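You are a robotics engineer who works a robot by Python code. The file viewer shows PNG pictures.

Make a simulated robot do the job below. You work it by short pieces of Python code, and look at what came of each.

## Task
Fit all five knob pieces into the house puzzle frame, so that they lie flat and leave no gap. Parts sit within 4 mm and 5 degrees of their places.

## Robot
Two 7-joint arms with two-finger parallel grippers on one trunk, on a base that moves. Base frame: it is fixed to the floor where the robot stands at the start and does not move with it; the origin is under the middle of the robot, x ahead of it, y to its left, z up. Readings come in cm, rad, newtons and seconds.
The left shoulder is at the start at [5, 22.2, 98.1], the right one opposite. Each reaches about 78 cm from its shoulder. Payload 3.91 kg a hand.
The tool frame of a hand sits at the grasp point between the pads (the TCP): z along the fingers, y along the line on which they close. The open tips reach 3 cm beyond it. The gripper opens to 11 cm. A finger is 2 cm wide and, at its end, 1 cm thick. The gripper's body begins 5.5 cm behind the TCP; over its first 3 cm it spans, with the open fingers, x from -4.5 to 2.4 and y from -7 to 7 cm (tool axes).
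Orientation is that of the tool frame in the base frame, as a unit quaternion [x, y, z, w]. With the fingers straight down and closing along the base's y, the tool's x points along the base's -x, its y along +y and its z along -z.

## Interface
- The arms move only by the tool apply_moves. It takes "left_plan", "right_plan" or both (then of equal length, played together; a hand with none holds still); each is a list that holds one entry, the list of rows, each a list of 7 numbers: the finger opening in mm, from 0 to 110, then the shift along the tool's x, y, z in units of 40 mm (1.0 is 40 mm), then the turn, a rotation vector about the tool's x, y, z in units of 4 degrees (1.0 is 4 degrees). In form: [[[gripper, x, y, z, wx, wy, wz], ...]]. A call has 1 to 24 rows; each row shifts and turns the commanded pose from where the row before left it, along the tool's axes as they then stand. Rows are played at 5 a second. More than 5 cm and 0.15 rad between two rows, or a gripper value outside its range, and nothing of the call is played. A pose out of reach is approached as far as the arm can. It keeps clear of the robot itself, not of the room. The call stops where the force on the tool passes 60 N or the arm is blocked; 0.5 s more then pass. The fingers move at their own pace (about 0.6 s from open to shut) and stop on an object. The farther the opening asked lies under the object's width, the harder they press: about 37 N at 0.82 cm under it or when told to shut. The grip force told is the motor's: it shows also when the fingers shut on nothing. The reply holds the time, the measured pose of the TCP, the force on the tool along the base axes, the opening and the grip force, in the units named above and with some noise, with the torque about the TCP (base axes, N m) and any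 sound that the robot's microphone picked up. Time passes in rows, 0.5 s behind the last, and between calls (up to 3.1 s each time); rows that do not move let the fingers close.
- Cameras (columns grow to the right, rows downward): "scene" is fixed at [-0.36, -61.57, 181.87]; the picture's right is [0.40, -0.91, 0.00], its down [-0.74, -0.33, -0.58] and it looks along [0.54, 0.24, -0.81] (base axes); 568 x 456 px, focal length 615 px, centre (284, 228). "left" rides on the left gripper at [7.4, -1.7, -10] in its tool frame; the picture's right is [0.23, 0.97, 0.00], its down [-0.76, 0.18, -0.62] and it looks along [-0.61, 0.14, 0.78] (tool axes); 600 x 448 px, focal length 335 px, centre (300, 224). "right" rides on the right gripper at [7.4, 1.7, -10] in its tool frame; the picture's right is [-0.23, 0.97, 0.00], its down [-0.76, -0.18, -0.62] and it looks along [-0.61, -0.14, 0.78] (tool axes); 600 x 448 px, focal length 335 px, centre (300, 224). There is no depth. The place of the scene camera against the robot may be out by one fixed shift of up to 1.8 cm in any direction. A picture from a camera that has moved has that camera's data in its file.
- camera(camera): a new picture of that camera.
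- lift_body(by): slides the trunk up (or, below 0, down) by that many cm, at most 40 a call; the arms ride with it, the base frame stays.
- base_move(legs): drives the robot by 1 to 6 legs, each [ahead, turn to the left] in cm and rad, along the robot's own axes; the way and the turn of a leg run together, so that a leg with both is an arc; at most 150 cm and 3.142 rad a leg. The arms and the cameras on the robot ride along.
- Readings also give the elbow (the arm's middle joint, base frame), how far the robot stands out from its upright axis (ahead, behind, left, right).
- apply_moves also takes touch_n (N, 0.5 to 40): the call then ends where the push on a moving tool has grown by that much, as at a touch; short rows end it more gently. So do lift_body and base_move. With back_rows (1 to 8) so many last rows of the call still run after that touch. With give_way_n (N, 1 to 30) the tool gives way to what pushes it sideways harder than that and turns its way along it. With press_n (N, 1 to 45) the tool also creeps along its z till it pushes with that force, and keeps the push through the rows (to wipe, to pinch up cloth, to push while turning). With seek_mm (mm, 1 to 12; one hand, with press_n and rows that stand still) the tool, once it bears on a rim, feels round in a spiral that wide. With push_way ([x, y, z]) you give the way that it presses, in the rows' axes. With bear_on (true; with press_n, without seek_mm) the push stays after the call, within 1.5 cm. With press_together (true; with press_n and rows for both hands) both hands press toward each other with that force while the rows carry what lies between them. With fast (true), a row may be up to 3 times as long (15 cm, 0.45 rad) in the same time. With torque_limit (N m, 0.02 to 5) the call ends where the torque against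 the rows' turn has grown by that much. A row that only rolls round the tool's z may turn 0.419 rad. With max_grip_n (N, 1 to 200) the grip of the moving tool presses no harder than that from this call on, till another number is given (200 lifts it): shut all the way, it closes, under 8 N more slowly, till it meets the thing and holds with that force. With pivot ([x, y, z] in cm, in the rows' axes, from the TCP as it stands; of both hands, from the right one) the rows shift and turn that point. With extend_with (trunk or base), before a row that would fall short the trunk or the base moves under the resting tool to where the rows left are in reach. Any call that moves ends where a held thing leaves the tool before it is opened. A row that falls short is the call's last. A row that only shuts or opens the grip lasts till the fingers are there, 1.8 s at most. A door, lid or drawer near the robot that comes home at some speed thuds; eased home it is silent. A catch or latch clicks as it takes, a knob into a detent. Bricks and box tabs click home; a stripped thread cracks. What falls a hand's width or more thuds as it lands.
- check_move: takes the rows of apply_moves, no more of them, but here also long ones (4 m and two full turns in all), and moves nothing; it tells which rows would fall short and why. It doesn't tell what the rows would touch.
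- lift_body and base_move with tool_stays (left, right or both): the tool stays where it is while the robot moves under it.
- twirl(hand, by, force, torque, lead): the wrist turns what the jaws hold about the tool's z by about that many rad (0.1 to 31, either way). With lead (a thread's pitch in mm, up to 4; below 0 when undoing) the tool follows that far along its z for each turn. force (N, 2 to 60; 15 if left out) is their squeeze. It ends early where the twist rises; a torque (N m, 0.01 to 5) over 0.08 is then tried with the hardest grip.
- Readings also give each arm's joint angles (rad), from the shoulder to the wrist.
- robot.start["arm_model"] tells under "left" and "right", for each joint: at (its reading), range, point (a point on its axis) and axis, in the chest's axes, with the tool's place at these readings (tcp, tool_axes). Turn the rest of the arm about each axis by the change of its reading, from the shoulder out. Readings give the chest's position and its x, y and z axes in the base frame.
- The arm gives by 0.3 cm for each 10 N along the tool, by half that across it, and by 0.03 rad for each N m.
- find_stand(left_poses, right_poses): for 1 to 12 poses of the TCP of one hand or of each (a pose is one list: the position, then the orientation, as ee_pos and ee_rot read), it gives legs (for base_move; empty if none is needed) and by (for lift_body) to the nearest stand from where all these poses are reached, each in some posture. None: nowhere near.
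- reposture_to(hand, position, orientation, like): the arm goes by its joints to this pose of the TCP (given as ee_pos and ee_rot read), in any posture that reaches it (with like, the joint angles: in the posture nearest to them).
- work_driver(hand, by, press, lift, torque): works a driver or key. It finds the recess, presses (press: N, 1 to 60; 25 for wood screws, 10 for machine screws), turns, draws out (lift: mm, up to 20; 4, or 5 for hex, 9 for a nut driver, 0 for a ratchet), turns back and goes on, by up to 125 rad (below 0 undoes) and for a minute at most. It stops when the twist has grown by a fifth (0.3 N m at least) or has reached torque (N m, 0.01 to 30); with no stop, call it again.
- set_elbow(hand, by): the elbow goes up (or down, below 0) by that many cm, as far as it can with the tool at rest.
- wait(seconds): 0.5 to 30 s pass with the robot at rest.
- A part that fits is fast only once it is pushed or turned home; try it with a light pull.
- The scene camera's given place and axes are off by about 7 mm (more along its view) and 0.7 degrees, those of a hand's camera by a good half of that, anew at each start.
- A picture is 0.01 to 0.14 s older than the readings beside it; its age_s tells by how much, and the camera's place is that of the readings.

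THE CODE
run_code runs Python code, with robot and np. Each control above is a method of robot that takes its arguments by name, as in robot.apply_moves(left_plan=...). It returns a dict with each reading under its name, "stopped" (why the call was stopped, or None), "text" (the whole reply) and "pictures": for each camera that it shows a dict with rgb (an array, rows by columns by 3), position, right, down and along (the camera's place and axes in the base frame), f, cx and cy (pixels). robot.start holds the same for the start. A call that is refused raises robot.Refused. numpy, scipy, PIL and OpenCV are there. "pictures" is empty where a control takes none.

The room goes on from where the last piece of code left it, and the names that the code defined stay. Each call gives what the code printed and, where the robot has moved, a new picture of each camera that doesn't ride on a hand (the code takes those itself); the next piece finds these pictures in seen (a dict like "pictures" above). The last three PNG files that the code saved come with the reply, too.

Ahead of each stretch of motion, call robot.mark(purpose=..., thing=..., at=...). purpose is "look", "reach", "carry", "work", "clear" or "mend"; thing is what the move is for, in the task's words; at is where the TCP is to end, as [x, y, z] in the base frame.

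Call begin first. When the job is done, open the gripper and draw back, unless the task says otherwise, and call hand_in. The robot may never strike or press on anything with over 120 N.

Request:
begin()

```text
The code runs in /workdir/runs/start0.
t: 0.0
left_ee_pos: [40.15, -4.04, 100.07]
left_ee_rot: [0.0, 1.0, 0.0, -0.001]
left_force: [-0.3, 0.4, -0.1]
left_moment: [0.0, -0.03, 0.0]
left_width: 10.99
left_grip_force: 0.1
left_joint angles: [1.955, 0.063, -1.358, 1.325, -1.239, 1.878, -1.785]
left_elbow: [32.5, 22.15, 109.6]
right_ee_pos: [29.76, -44.39, 103.81]
right_ee_rot: [-0.001, 1.0, 0.0, -0.001]
right_force: [-1.1, -0.2, -0.8]
right_moment: [0.01, 0.02, 0.04]
right_width: 10.98
right_grip_force: 0.1
right_joint angles: [0.215, 1.965, 0.293, 1.709, -1.072, 1.991, -2.878]
right_elbow: [4.46, -49.52, 109.91]
trunk travel left (down, up): [-22.3, 25.9]
robot x, y, heading: [0.25, 0.12, -0.0]
stands out: [44.7, 29.3, 29.3, 56.0]
chest position: [-0.06, 0.01, 98.03]
chest axes: [[1.0, 0.0, 0.0], [0.0, 1.0, 0.0], [0.0, 0.0, 1.0]]
at 0 s; pictures: scene
```

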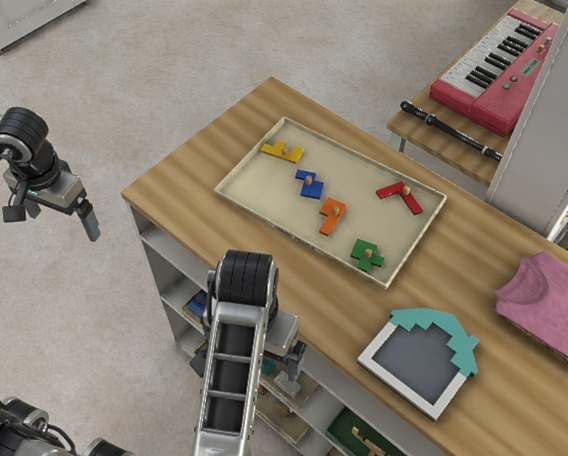

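```python
from PIL import Image
import cv2, json
print(robot.start.keys())
print(robot.start['arm_model'])
def info(p):
    return {k:(v if k!='rgb' else v.shape) for k,v in p.items()}
s=robot.camera(camera='scene')['pictures']['scene']; print(info(s))
Image.fromarray(s['rgb']).resize((568*3,456*3),Image.LANCZOS).save('scene.png')
l=robot.camera(camera='left')['pictures']['left']; print(info(l))
Image.fromarray(l['rgb']).save('l.png')
r=robot.camera(camera='right')['pictures']['right']; print(info(r))
Image.fromarray(r['rgb']).save('r.png')
```

```text
dict_keys(['stopped', 'text', 't', 'left_ee_pos', 'left_ee_rot', 'left_force', 'left_moment', 'left_width', 'left_grip_force', 'left_joint angles', 'left_elbow', 'right_ee_pos', 'right_ee_rot', 'right_force', 'right_moment', 'right_width', 'right_grip_force', 'right_joint angles', 'right_elbow', 'trunk travel left (down, up)', 'robot x, y, heading', 'stands out', 'chest position', 'chest axes', 'pictures', 'arm_model'])
{'left': {'at': [1.95529, 0.06318, -1.35804, 1.32558, -1.23953, 1.8785, -1.78512], 'range': [[-1.15192, 2.96706], [-0.40143, 2.56563], [-2.56563, 2.56563], [0.03491, 2.51327], [-2.86234, 2.86234], [-2.00713, 2.00713], [-3.00197, 3.00197]], 'point': [[5.0, 15.78, 0.0], [5.0, 22.22, 0.0], [13.26, 22.79, 3.34], [32.49, 22.15, 11.58], [36.17, 14.17, 14.99], [40.15, -4.07, 20.93], [40.15, -4.07, 15.43]], 'axis': [[0.0, -1.0, 0.0], [-0.375, 0.0, 0.927], [-0.9252, -0.0631, -0.3743], [0.3789, -0.2107, -0.9011], [-0.2033, 0.931, -0.3032], [0.977, 0.2133, 0.0], [0.0, 0.0002, 1.0]], 'slides': [False, False, False, False, False, False, False], 'tcp': [40.15, -4.07, 1.93], 'tool_axes': [[-1.0, -0.0006, 0.0], [-0.0006, 1.0, -0.0002], [0.0, -0.0002, -1.0]]}, 'right': {'at': [0.21468, 1.96576, 0.29356, 1.70903, -1.07233,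 1.99177, -2.8784], 'range': [[-1.15192, 2.96706], [-0.40143, 2.56563], [-2.56563, 2.56563], [0.03491, 2.51327], [-2.86234, 2.86234], [-2.00713, 2.00713], [-3.00197, 3.00197]], 'point': [[5.0, -15.78, 0.0], [5.0, -22.22, 0.0], [4.27, -30.46, 3.36], [4.32, -49.47, 12.12], [12.52, -49.08, 16.75], [29.78, -44.43, 24.76], [29.78, -44.43, 19.26]], 'axis': [[0.0, -1.0, 0.0], [-0.977, 0.0, -0.213], [-0.082, -0.923, 0.3759], [-0.4709, 0.3683, 0.8017], [0.8813, 0.2375, 0.4086], [-0.2602, 0.9656, -0.0001], [-0.0001, -0.0001, -1.0]], 'slides': [False, False, False, False, False, False, False], 'tcp': [29.78, -44.43, 5.76], 'tool_axes': [[-1.0, 0.0001, 0.0001], [0.0001, 1.0, -0.0001], [-0.0001, -0.0001, -1.0]]}}
{'position': array([ -0.36, -61.57, 181.87]), 'right': array([ 0.404 , -0.9148,  0.    ]), 'down': array([-0.7419, -0.3276, -0.585 ]), 'along': array([ 0.5352,  0.2363, -0.811 ]), 'f': 615.1, 'cx': 284.0, 'cy': 228.0, 'age_s': 0.018, 'rgb': (456, 568, 3)}
{'position': array([ 32.75,  -5.72, 110.06]), 'right': array([-2.278e-01,  9.737e-01,  9.000e-04]), 'down': array([0.762 , 0.1777, 0.6227]), 'along': array([ 0.6061,  0.1425, -0.7825]), 'f': 335.2, 'cx': 300.0, 'cy': 224.0, 'age_s': 0.014, 'rgb': (448, 600, 3)}
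{'position': array([ 22.45, -42.83, 114.04]), 'right': array([ 0.227 ,  0.9739, -0.001 ]), 'down': array([ 0.7624, -0.1771,  0.6225]), 'along': array([ 0.606 , -0.142 , -0.7827]), 'f': 335.2, 'cx': 300.0, 'cy': 224.0, 'age_s': 0.023, 'rgb': (448, 600, 3)}
at 0 s; pictures: scene.png, l.png, r.png
```

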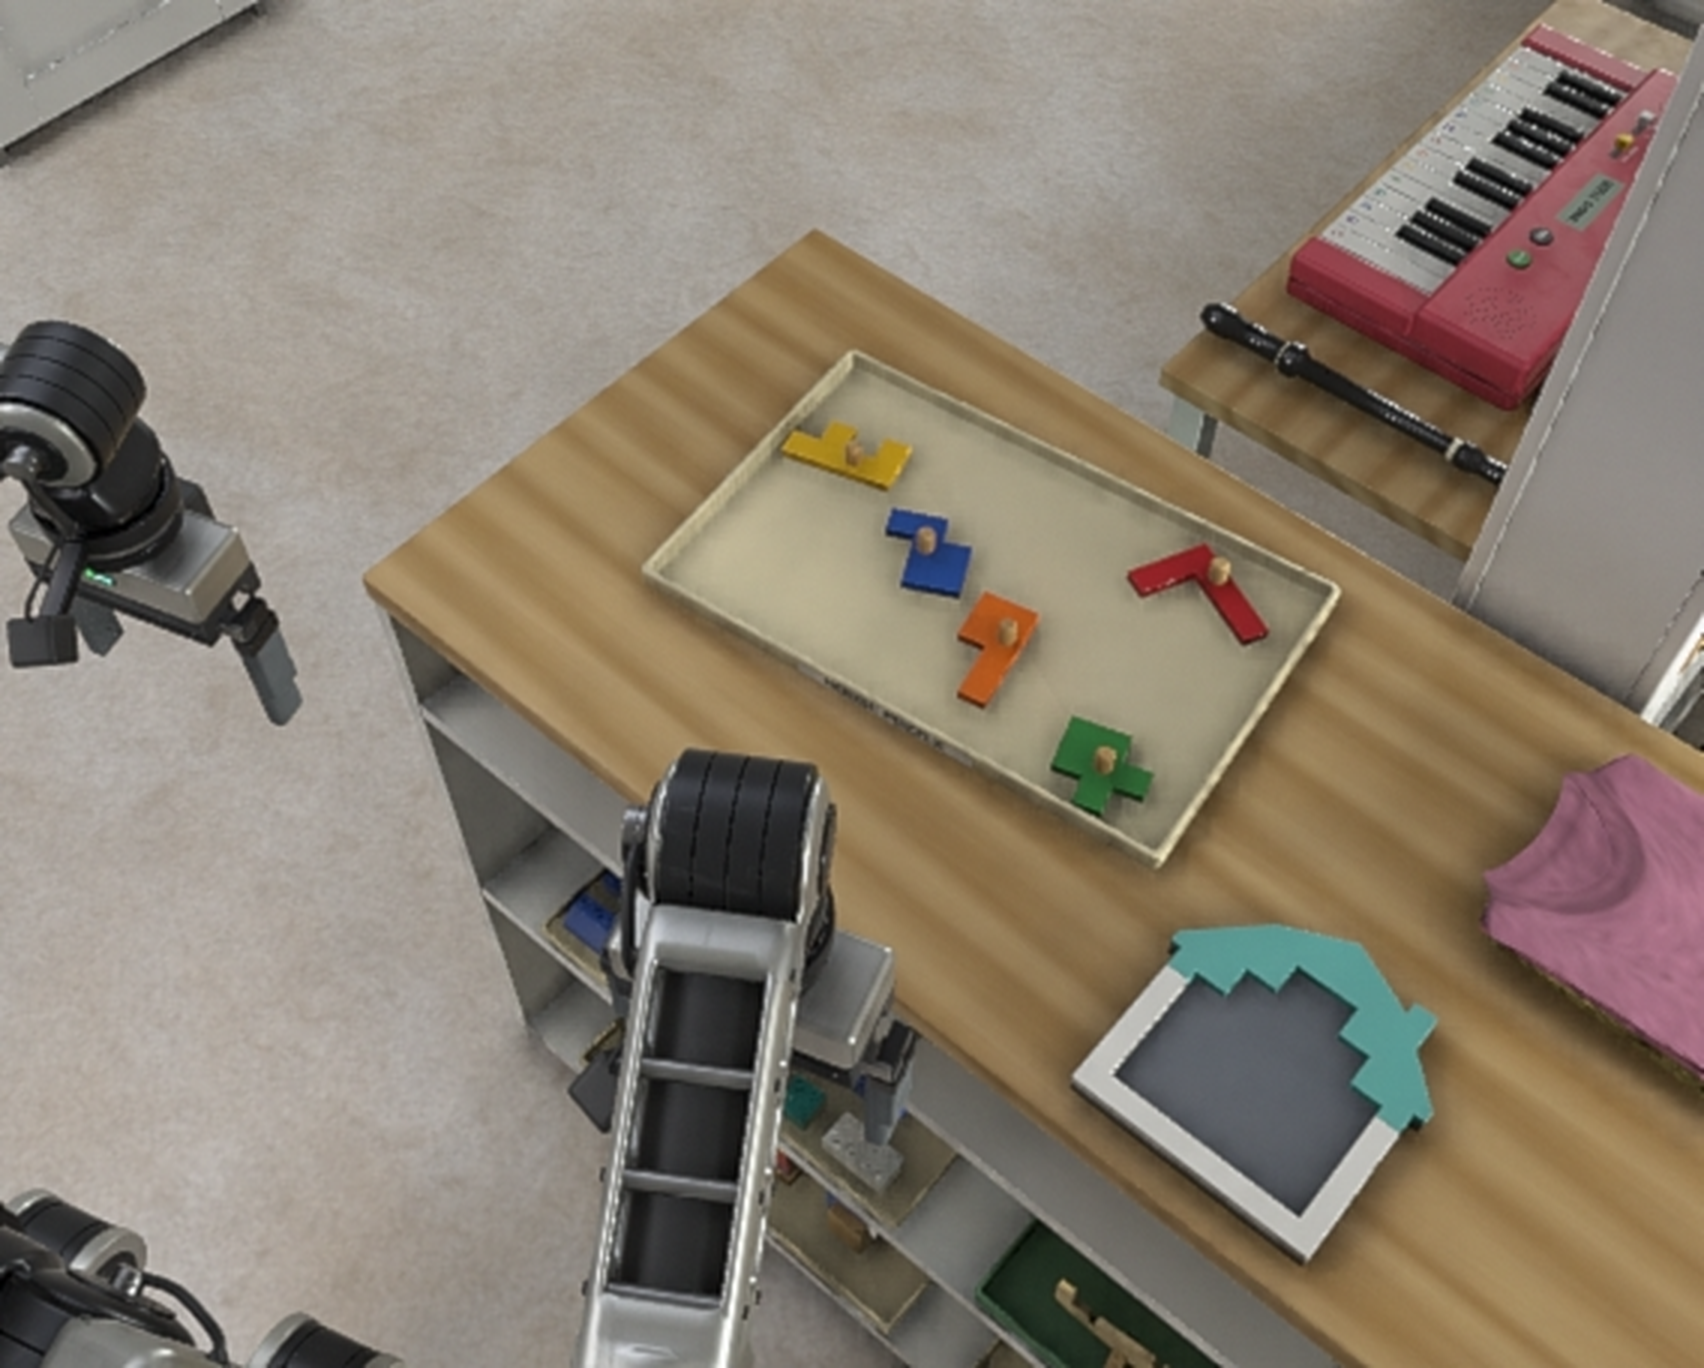

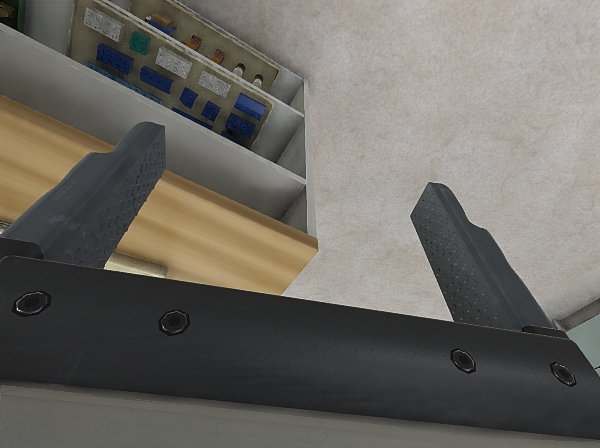

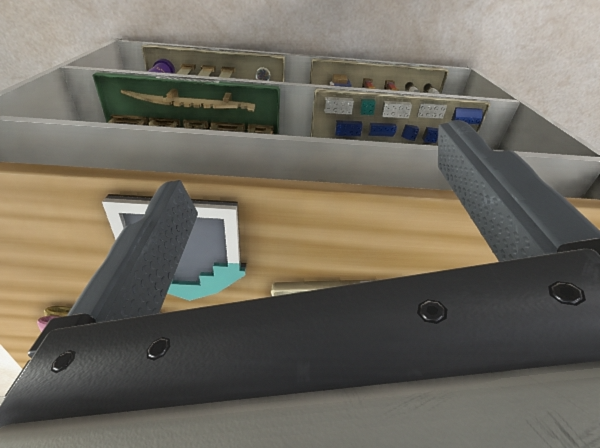

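```python
from scipy.spatial.transform import Rotation as Rot
def ray(p,u,v):
    d=p['along']+p['right']*(u-p['cx'])/p['f']+p['down']*(v-p['cy'])/p['f']
    return np.array(p['position'],float), d/np.linalg.norm(d)
def onz(p,u,v,z):
    o,d=ray(p,u,v); return o+d*(z-o[2])/d[2]
def proj(p,X):
    X=np.asarray(X,float)-p['position']
    zc=X@p['along']
    return np.stack([p['cx']+p['f']*(X@p['right'])/zc,p['cy']+p['f']*(X@p['down'])/zc],-1)
def tri(*obs):
    A=np.zeros((3,3));b=np.zeros(3)
    R=[ray(*o) for o in obs]
    for o,d in R:
        M=np.eye(3)-np.outer(d,d);A+=M;b+=M@o
    X=np.linalg.solve(A,b)
    return X,[round(float(np.linalg.norm(np.cross(X-o,d))),2) for o,d in R]
def crop(p,box,k,name):
    im=Image.fromarray(p['rgb']).crop(box); im=im.resize((im.width*k,im.height*k),Image.BICUBIC); im.save(name)
print('table corner',tri((s,121.5,193),(l,318,239)))
print('frame FL',tri((s,358,359),(r,237.5,206)))
print('frame FR',tri((s,435.5,417),(r,102.5,202)))
crop(s,(345,295,495,430),8,'a.png')
crop(s,(240,125,440,285),7,'b.png')
crop(r,(80,170,300,320),6,'c.png')
```

```text
table corner (array([61.13095262,  3.70143972, 77.91201493]), [1.37, 1.37])
frame FL (array([ 45.11213467, -55.73697222,  80.08937957]), [0.83, 0.83])
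frame FR (array([ 39.95079253, -70.7142305 ,  81.62805968]), [0.79, 0.79])
at 0 s; pictures: a.png, b.png, c.png
```

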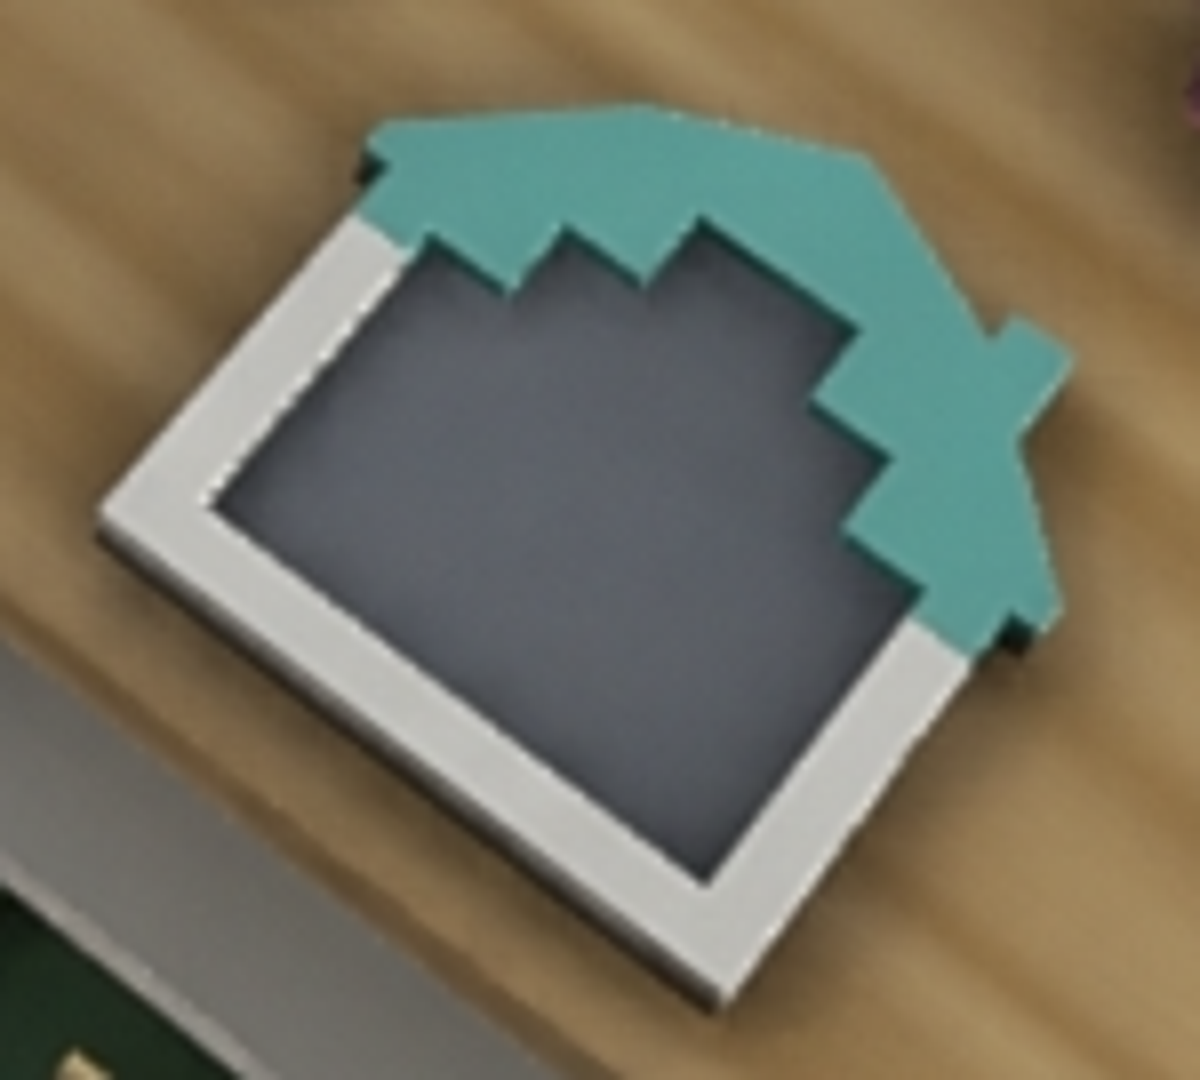

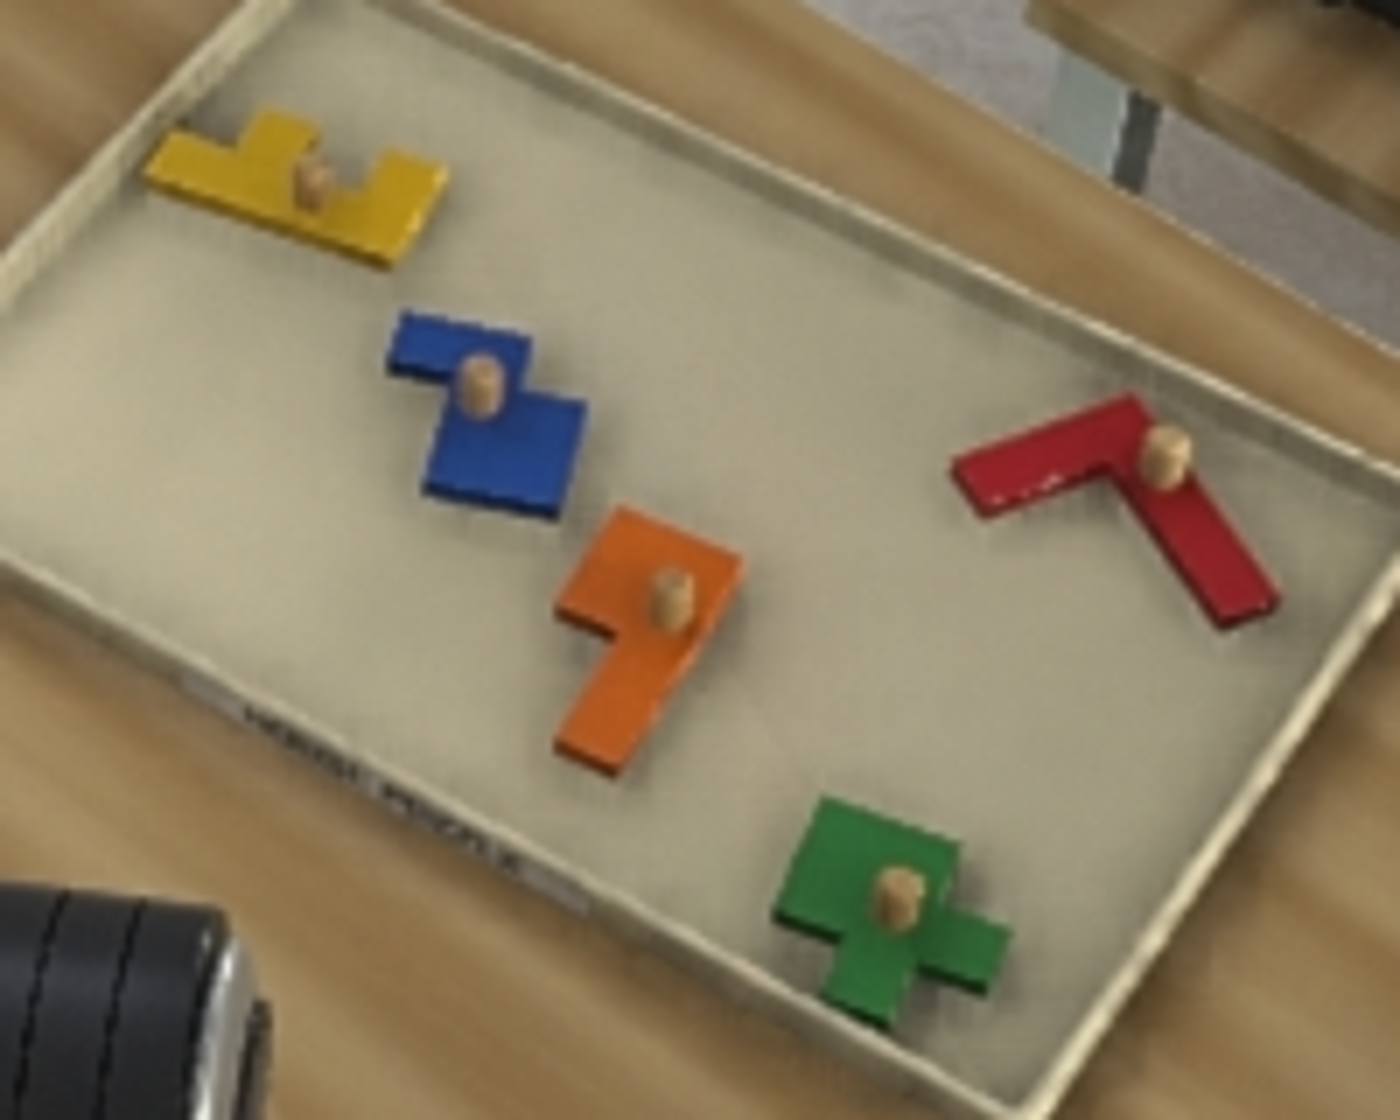

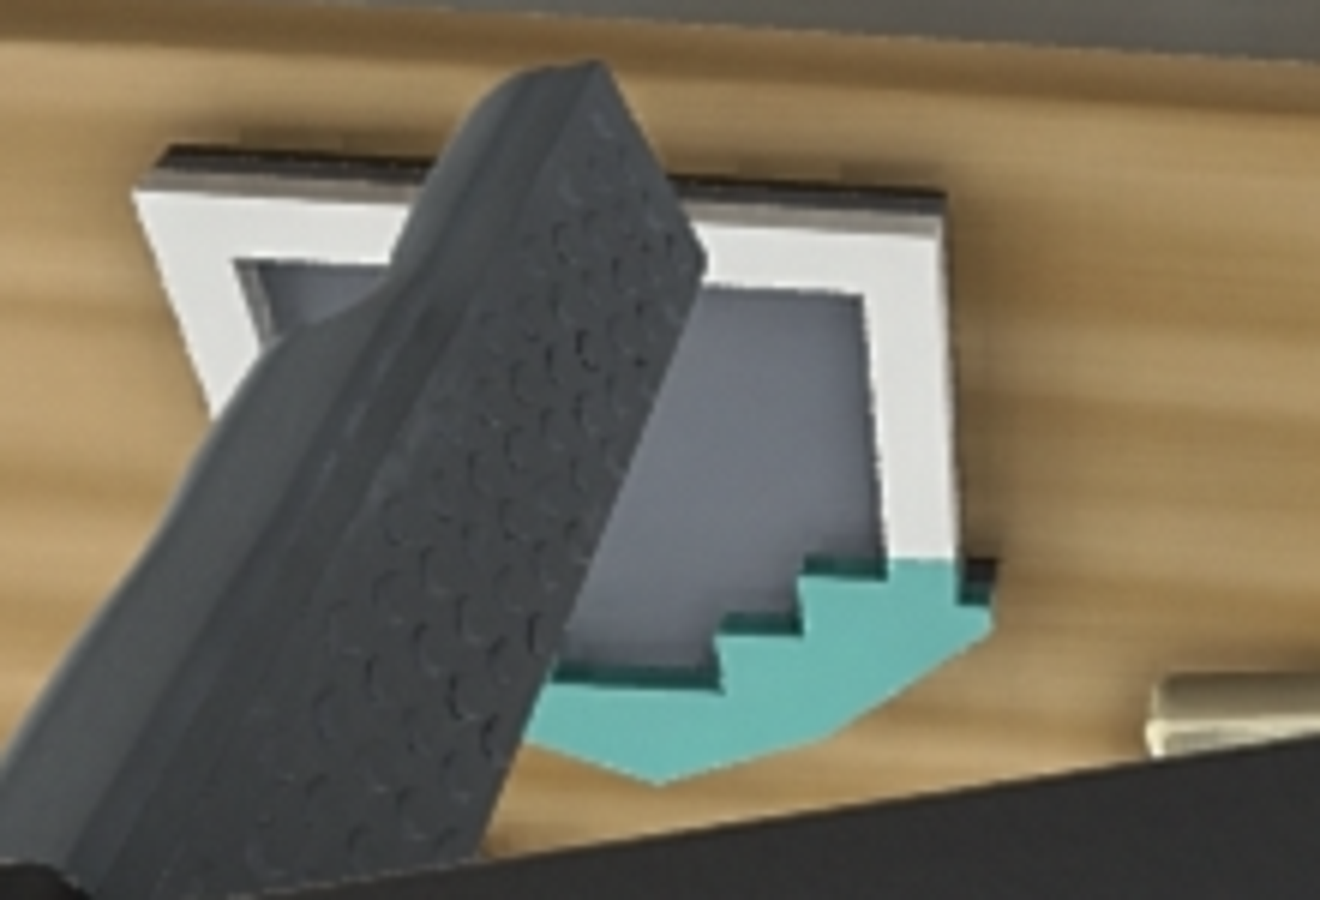

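```python
def grab(cam,n=4):
    ps=[robot.camera(camera=cam)['pictures'][cam] for _ in range(n)]
    p=dict(ps[-1]); p['rgb']=np.mean([q['rgb'].astype(float) for q in ps],0).round().astype(np.uint8)
    for k in ['position','right','down','along']: p[k]=np.mean([q[k] for q in ps],0)
    return p
def top(p,z,x0,x1,y0,y1,k,name=None,grid=5):
    # up = +x, left = +y
    H=int((x1-x0)*k);W=int((y1-y0)*k)
    xs=x1-(np.arange(H)+.5)/k; ys=y1-(np.arange(W)+.5)/k
    X=np.stack(np.broadcast_arrays(xs[:,None],ys[None,:],z),-1)
    uv=proj(p,X).astype(np.float32)
    im=cv2.remap(p['rgb'],uv[...,0]-.5,uv[...,1]-.5,cv2.INTER_CUBIC)
    if name:
        o=im.copy()
        if grid:
            for x in range(int(np.ceil(x0/grid))*grid,int(x1)+1,grid):
                v=int((x1-x)*k);cv2.line(o,(0,v),(12,v),(255,255,255),1);cv2.putText(o,str(x),(14,v+4),0,.45,(255,255,255),1)
            for y in range(int(np.ceil(y0/grid))*grid,int(y1)+1,grid):
                u=int((y1-y)*k);cv2.line(o,(u,0),(u,12),(255,255,255),1);cv2.putText(o,str(y),(u-12,26),0,.45,(255,255,255),1)
        Image.fromarray(o).save(name)
    return im
s0=grab('scene',8); r0=grab('right',4); l0=grab('left',4)
top(s0,80,30,100,-90,5,13,'a.png')
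top(s0,80,52,88,-55,-8,28,'b.png')
top(s0,80.5,38,66,-78,-50,35,'c.png')
print(robot.camera(camera='scene')['text'])
```

```text
taken
at 0 s; pictures: a.png, b.png, c.png
```

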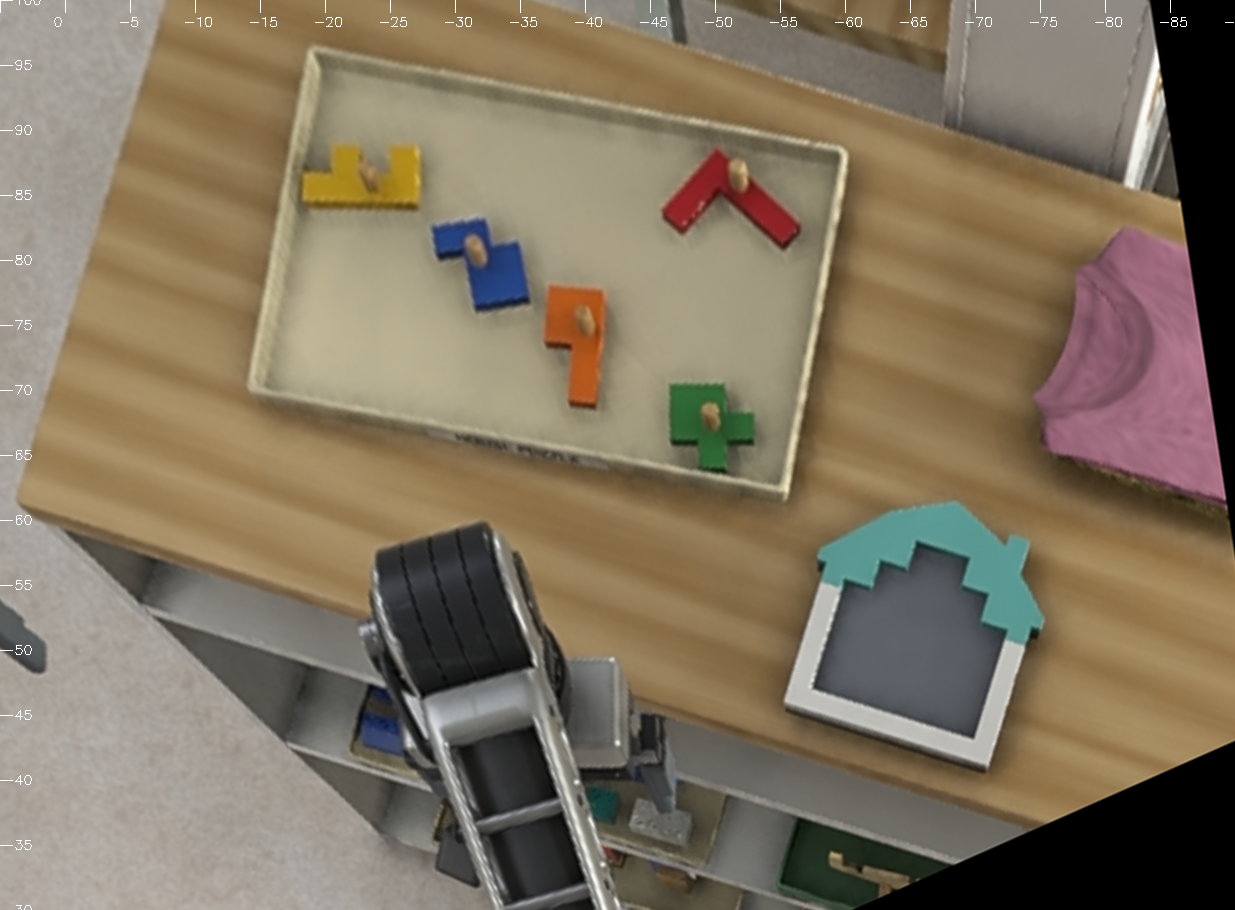

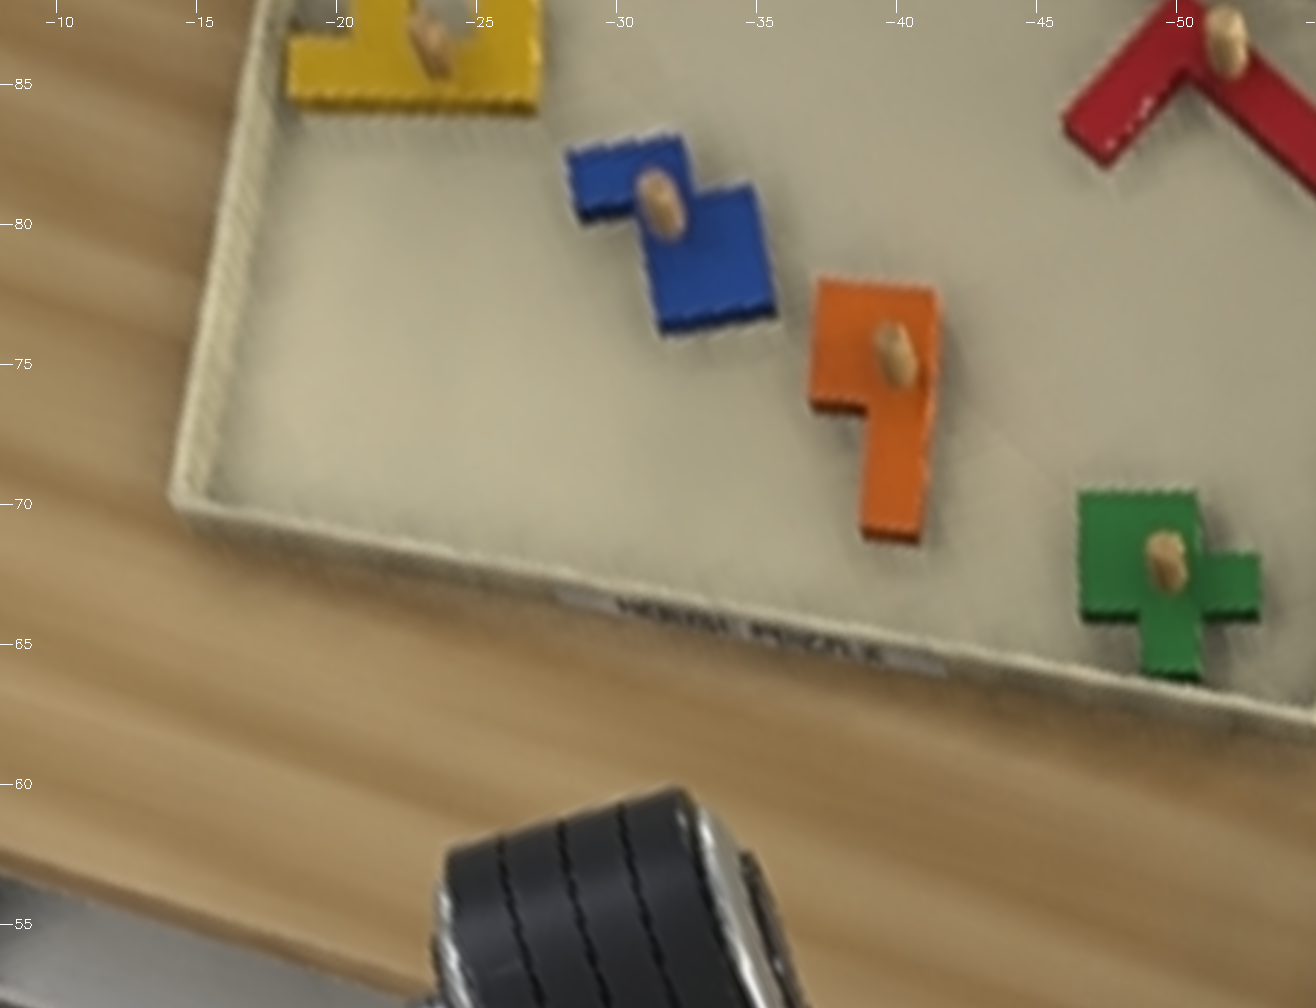

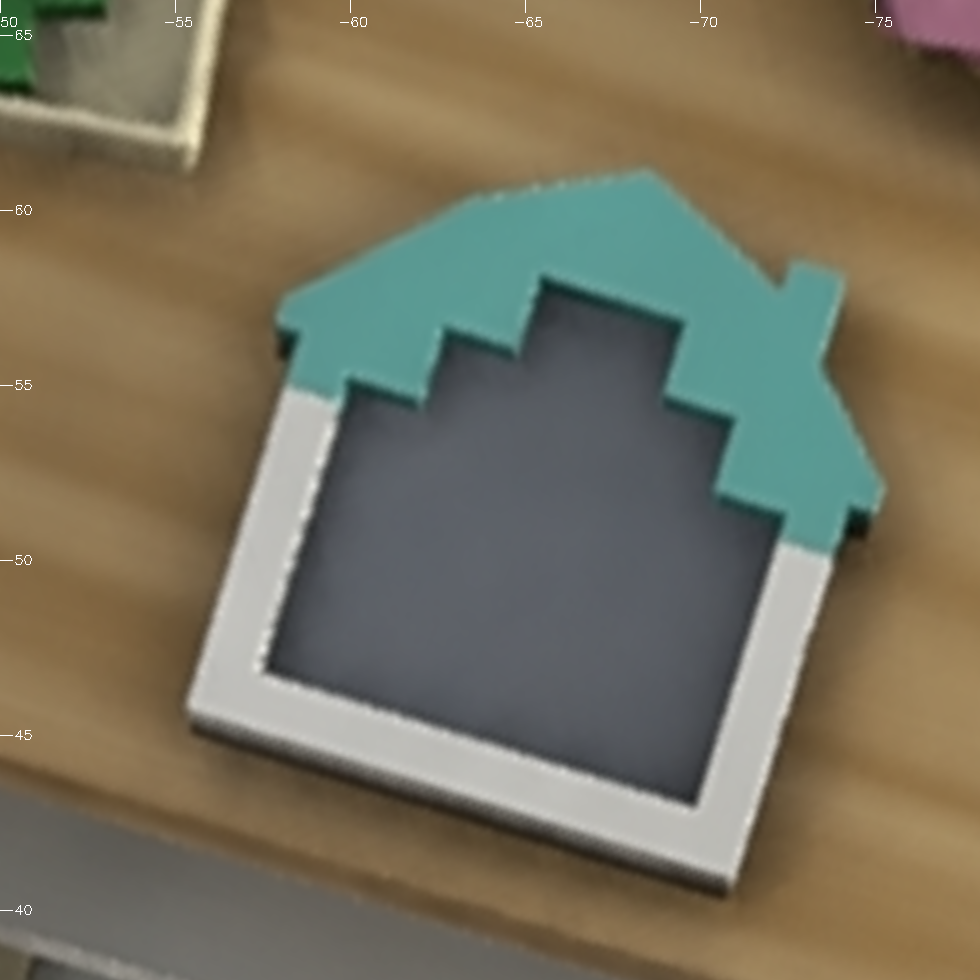

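```python
shapes={'yellow':['.X.X','XXXX'],'blue':['XX.','.XX','.XX'],'orange':['XX','XX','.X','.X'],'green':['XX.','XXX','.X.'],'red':['XXXX','X...','X...']}
house=['..XX..','.XXXX.']+['XXXXXX']*4
def cells(a): return [(i,j) for i,row in enumerate(a) for j,c in enumerate(row) if c=='X']
def rotc(c,k):
    for _ in range(k): c=[(-j,i) for i,j in c]   # CCW as seen from above
    return c
H=set(cells(house)); sols=[]
def solve(free,left,acc):
    if not left: sols.append(dict(acc)); return
    f=min(free)
    for n in left:
        for k in range(4):
            c=rotc(cells(shapes[n]),k); m=min(c)
            cc=[(i-m[0]+f[0],j-m[1]+f[1]) for i,j in c]
            if all(x in free for x in cc): solve(free-set(cc),[q for q in left if q!=n],acc+[(n,(k,cc))])
solve(H,list(shapes),[])
for so in sols:
    g=[['.']*6 for _ in range(6)]
    for n,(k,cc) in so.items():
        for i,j in cc:g[i][j]=n[0].upper()
    print('\n'.join(''.join(x) for x in g),{n:v[0] for n,v in so.items()});print()
top(s0,79.5,60,93,-60,-15,28,'b.png')
```

```text
..GG..
.YGGG.
RYYGOO
RYBBOO
RYYBBO
RRRBBO {'green': 0, 'yellow': 3, 'red': 1, 'orange': 0, 'blue': 0}
at 0 s; pictures: b.png
```

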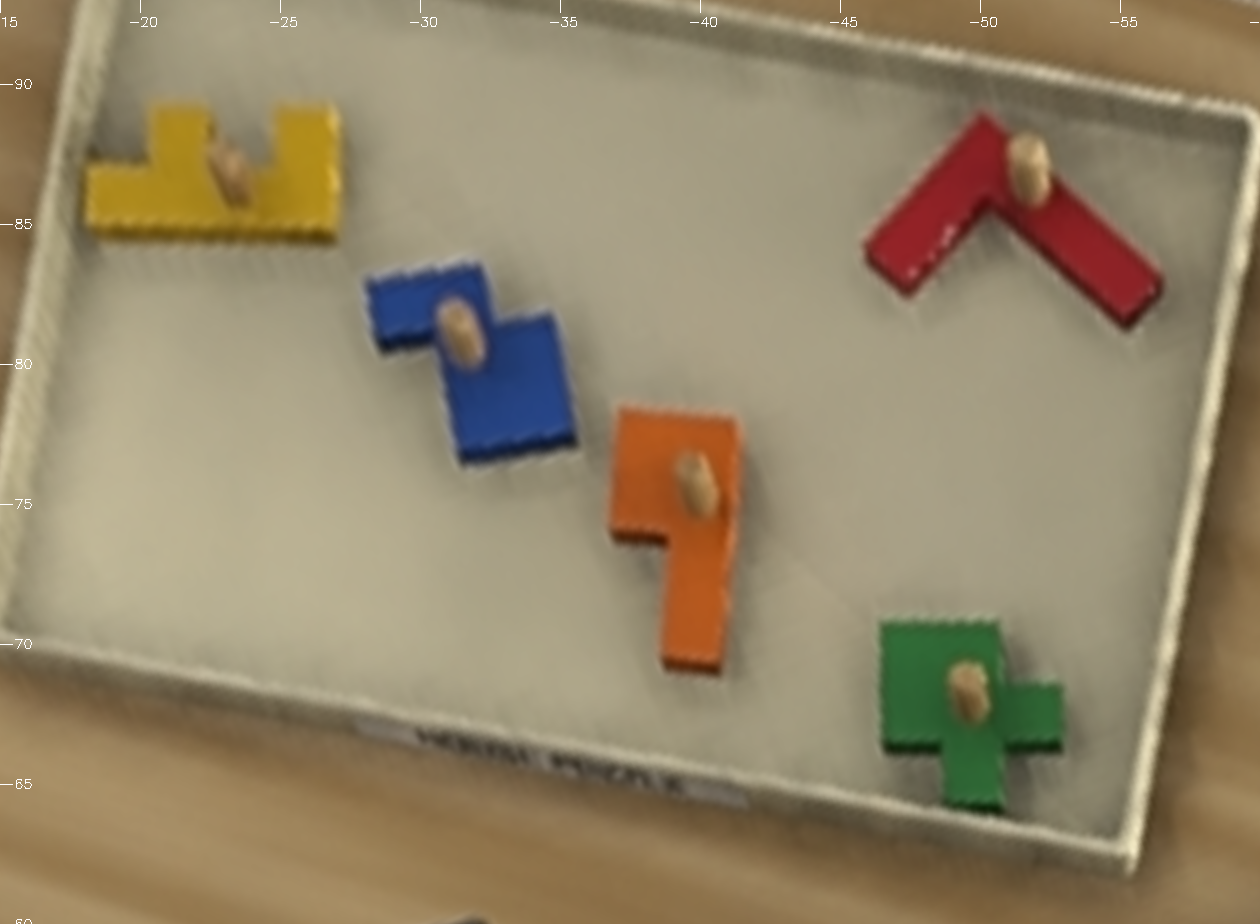

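```python
R0=np.diag([-1.,1,-1])
def Ry(psi): return Rot.from_euler('z',psi,degrees=True).as_matrix()@R0
def pose(p,psi): return list(map(float,p))+list(map(float,Rot.from_matrix(Ry(psi)).as_quat()))
P=[pose([67.5,-49.7,83],-40),pose([75,-40,83],-40),pose([80,-31.7,83],-30),pose([86,-23.5,83],-10),pose([86.3,-51.8,83],-150),
   pose([54,-67.5,84],-58),pose([48.5,-70.5,84],-54),pose([47.5,-65.5,84],-57),pose([51,-62,84],-117),pose([49.5,-59.5,84],-34)]
o=robot.find_stand(right_poses=P); print(o)
o=robot.find_stand(right_poses=P[:4]+P[5:]); print(o)
o=robot.find_stand(right_poses=[P[4]]); print(o)
```

```text
{'stopped': None, 'text': 'legs: [[0.0, -0.588], [27.04, 0.0], [0.0, 1.112]]\nby: 0.0', 'legs': [[0.0, -0.588], [27.04, 0.0], [0.0, 1.112]], 'by': 0.0, 'pictures': {}}
{'stopped': None, 'text': 'legs: [[0.0, -0.321], [23.72, 0.0], [0.0, 0.845]]\nby: 0.0', 'legs': [[0.0, -0.321], [23.72, 0.0], [0.0, 0.845]], 'by': 0.0, 'pictures': {}}
{'stopped': None, 'text': 'legs: [[0.0, -0.588], [27.04, 0.0], [0.0, 1.112]]\nby: 0.0', 'legs': [[0.0, -0.588], [27.04, 0.0], [0.0, 1.112]], 'by': 0.0, 'pictures': {}}
at 0 s; pictures: scene
```

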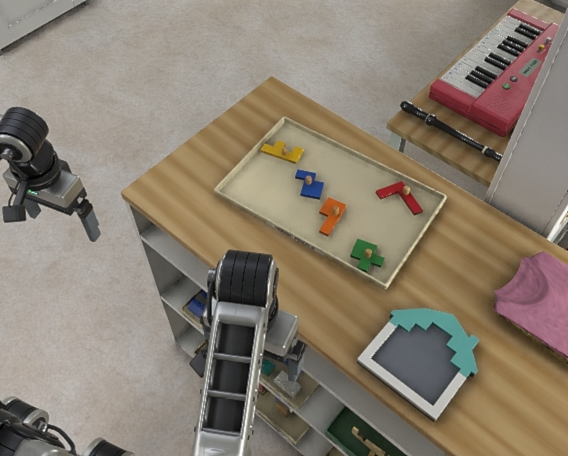

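```python
A=onz(r0,120,40,0);B=onz(r0,470,67,0);C=onz(l0,308,80,0);D=onz(s0,176,344,0)
print(A,B,C,D)
t=(B-A)[:2];t/=np.linalg.norm(t);n=np.array([t[1],-t[0]]);print(n,[q[:2]@n for q in (A,B,C,D)])
for z in (77,78,79,80):
    print(z,[round(onz(*o,z)[:2]@n,1) for o in [(r0,5,170),(r0,300,189),(r0,595,205),(l0,318,246),(s0,121.5,193),(s0,400,392)]])
crop(r0,(0,20,600,240),2,'a.png')
crop(l0,(0,0,400,300),3,'b.png')
print(np.array([22.5,-15])@n)
```

```text
[  29.10663374 -100.44135232    0.        ] [61.07634164  3.31269591  0.        ] [61.39870472  3.65091499  0.        ] [63.66740972  4.58700523  0.        ]
[ 0.95566143 -0.29446771] [np.float64(57.392822024377935), np.float64(57.39282202437793), np.float64(57.60129738957863), np.float64(59.49376290571914)]
77 [np.float64(57.4), np.float64(57.6), np.float64(57.4), np.float64(57.7), np.float64(58.7), np.float64(61.4)]
78 [np.float64(56.8), np.float64(57.0), np.float64(56.7), np.float64(57.0), np.float64(58.3), np.float64(61.0)]
79 [np.float64(56.2), np.float64(56.4), np.float64(56.1), np.float64(56.2), np.float64(57.9), np.float64(60.6)]
80 [np.float64(55.5), np.float64(55.7), np.float64(55.5), np.float64(55.5), np.float64(57.6), np.float64(60.2)]
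25.919397796699215
at 0 s; pictures: a.png, b.png
```

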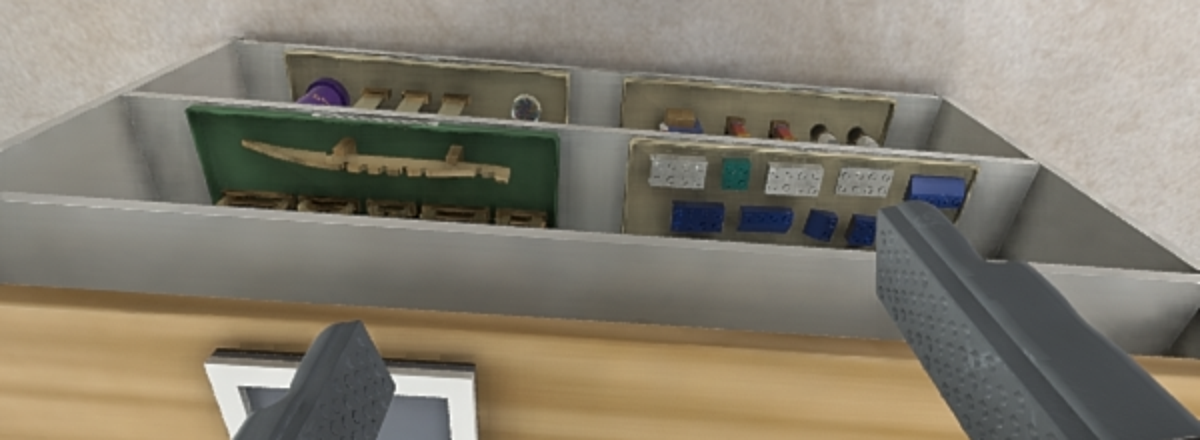

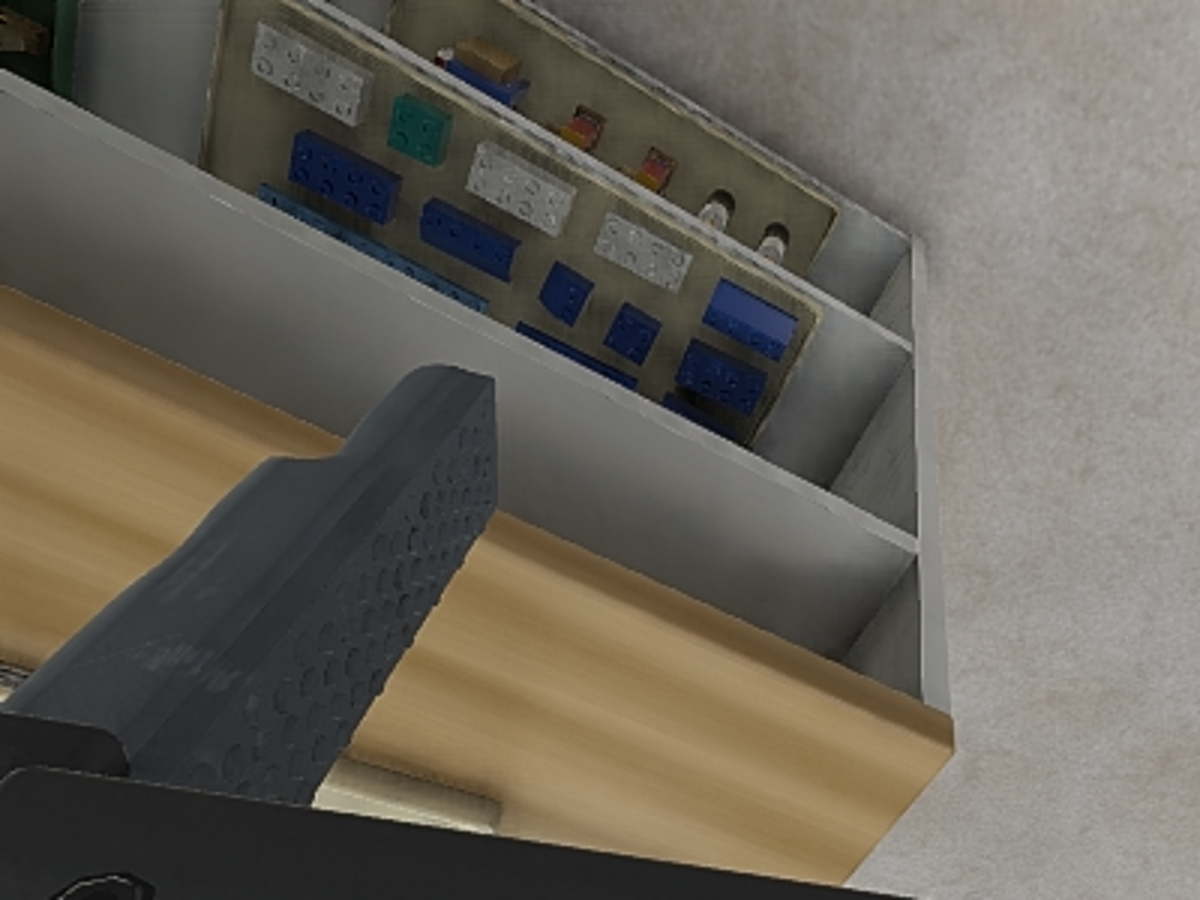

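```python
def endp(legs):
    x=y=h=0
    for d,t in legs:
        c=d*(np.sinc(t/2/np.pi)); x+=c*np.cos(h+t/2); y+=c*np.sin(h+t/2); h+=t
    return np.round([x,y,np.degrees(h),np.array([x,y])@n],1)
for q in ([92,-52,83],[96,-50,83],[102,-45,83],[95,-20,83],[85,-35,83]):
    o=robot.find_stand(right_poses=[pose(q,-90)]); print(q,o['text'].replace('\n',' '), endp(o['legs']) if o.get('legs') else None)
print(endp([[3,-0.68],[20.5,0],[3,1.27]]))
```

```text
[92, -52, 83] legs: [[0.0, 0.197], [114.73, 0.0], [0.0, -0.459]] by: 0.0 [112.5  22.5 -15.  100.9]
[96, -50, 83] legs: [[0.0, 0.197], [114.73, 0.0], [0.0, -0.459]] by: 0.0 [112.5  22.5 -15.  100.9]
[102, -45, 83] legs: [[0.0, 0.197], [114.73, 0.0], [0.0, -0.459]] by: 0.0 [112.5  22.5 -15.  100.9]
[95, -20, 83] legs: [[0.0, 0.559], [70.75, 0.0], [0.0, -0.559]] by: 0.0 [60.  37.5  0.  46.3]
[85, -35, 83] legs: [[0.0, -0.588], [27.04, 0.0], [0.0, 1.112]] by: 0.0 [ 22.5 -15.   30.   25.9]
[ 21.5 -14.   33.8  24.7]
at 0 s; pictures: scene
```

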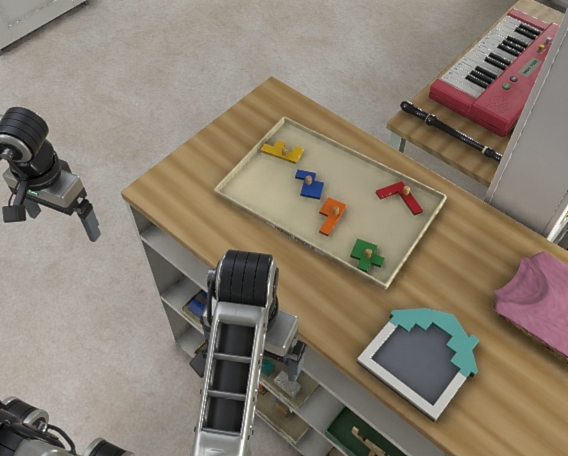

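```python
robot.mark(purpose='reach',thing='knob pieces on the tray',at=[70.5,-34.5,103.8])
st=robot.base_move(legs=[[3,-0.68],[20.5,0],[3,1.27]]); print(st['text'])
views=[]
def look(tag,n=3,save='r.png',k=2):
    p=grab('right',n); p['tag']=tag; p['ee']=np.array(st['right_ee_pos']); p['q']=np.array(st['right_ee_rot']); p['w']=st['right_width']; views.append(p)
    if save: Image.fromarray(p['rgb']).resize((600*k,448*k),Image.BICUBIC).save(save)
    return p
v=look('arrive')
for i in range(3):
    print(info(robot.camera(camera='right')['pictures']['right']))
print(info(robot.camera(camera='scene')['pictures']['scene']))
```

```text
t: 6.6
left_ee_pos: [57.23, 4.64, 100.06]
left_ee_rot: [-0.287, 0.958, 0.0, 0.0]
left_force: [0.7, 0.3, -0.4]
left_moment: [0.02, 0.01, -0.01]
left_width: 10.99
left_grip_force: 0.1
left_joint angles: [1.955, 0.063, -1.358, 1.325, -1.241, 1.878, -1.785]
left_elbow: [36.14, 22.59, 109.97]
right_ee_pos: [70.9, -34.78, 103.85]
right_ee_rot: [-0.288, 0.958, 0.0, 0.0]
right_force: [-0.5, -0.8, -0.3]
right_moment: [0.0, 0.03, -0.01]
right_width: 10.98
right_grip_force: 0.0
right_joint angles: [0.215, 1.965, 0.293, 1.709, -1.073, 1.993, -2.88]
right_elbow: [52.32, -52.68, 110.09]
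trunk travel left (down, up): [-22.3, 25.9]
robot x, y, heading: [21.36, -13.96, 0.577]
stands out: [44.7, 29.3, 29.3, 56.0]
chest position: [21.49, -13.92, 98.04]
chest axes: [[0.8347, 0.5506, 0.0], [-0.5506, 0.8347, 0.0001], [0.0, -0.0001, 1.0]]
{'position': array([ 63.76, -37.46, 113.96]), 'right': array([-3.468e-01,  9.380e-01,  3.000e-04]), 'down': array([0.7336, 0.271 , 0.6231]), 'along': array([ 0.5845,  0.2163, -0.7821]), 'f': 335.2, 'cx': 300.0, 'cy': 224.0, 'age_s': 0.028, 'rgb': (448, 600, 3)}
{'position': array([ 63.76, -37.46, 113.96]), 'right': array([-3.468e-01,  9.380e-01,  3.000e-04]), 'down': array([0.7336, 0.271 , 0.6231]), 'along': array([ 0.5845,  0.2163, -0.7821]), 'f': 335.2, 'cx': 300.0, 'cy': 224.0, 'age_s': 0.028, 'rgb': (448, 600, 3)}
{'position': array([ 63.76, -37.46, 113.96]), 'right': array([-3.468e-01,  9.380e-01,  3.000e-04]), 'down': array([0.7336, 0.271 , 0.6231]), 'along': array([ 0.5845,  0.2163, -0.7821]), 'f': 335.2, 'cx': 300.0, 'cy': 224.0, 'age_s': 0.028, 'rgb': (448, 600, 3)}
{'position': array([ -0.36, -61.57, 181.87]), 'right': array([ 0.404 , -0.9148,  0.    ]), 'down': array([-0.7419, -0.3276, -0.585 ]), 'along': array([ 0.5352,  0.2363, -0.811 ]), 'f': 615.1, 'cx': 284.0, 'cy': 228.0, 'age_s': 0.023, 'rgb': (456, 568, 3)}
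at 7 s; pictures: scene, r.png
```

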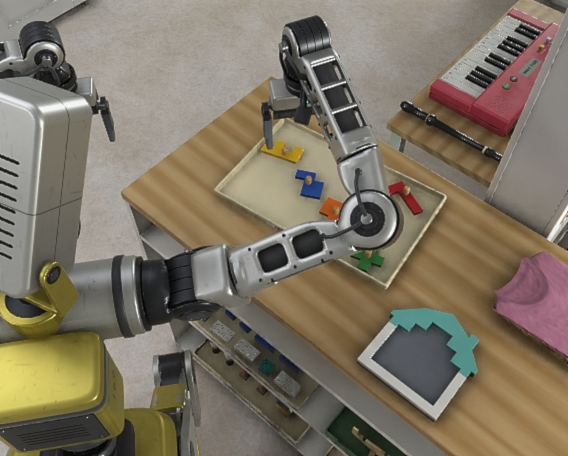

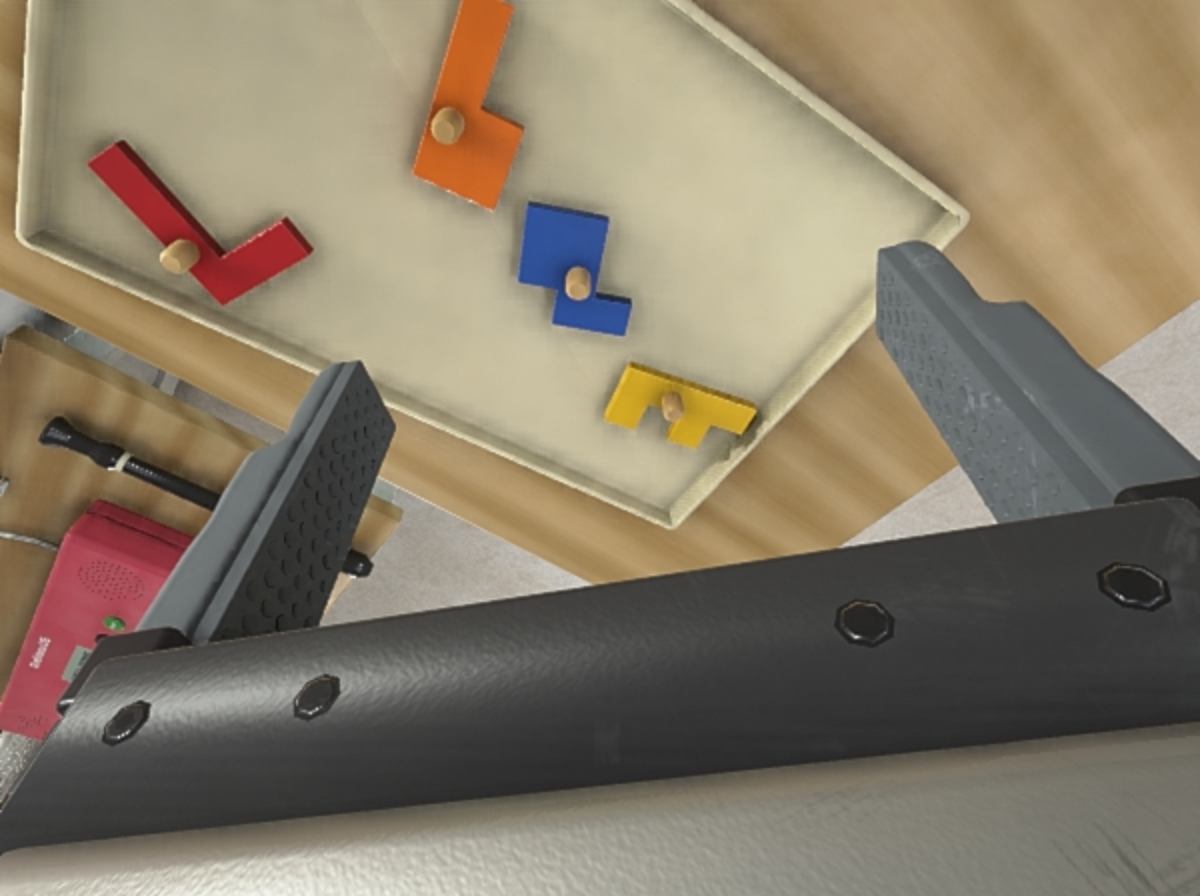

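```python
top(v,78.5,62,96,-60,-12,26,'b.png')
crop(v,(190,0,330,180),6,'a.png')
crop(v,(30,60,170,160),8,'c.png')
```

```text
at 7 s; pictures: b.png, a.png, c.png
```

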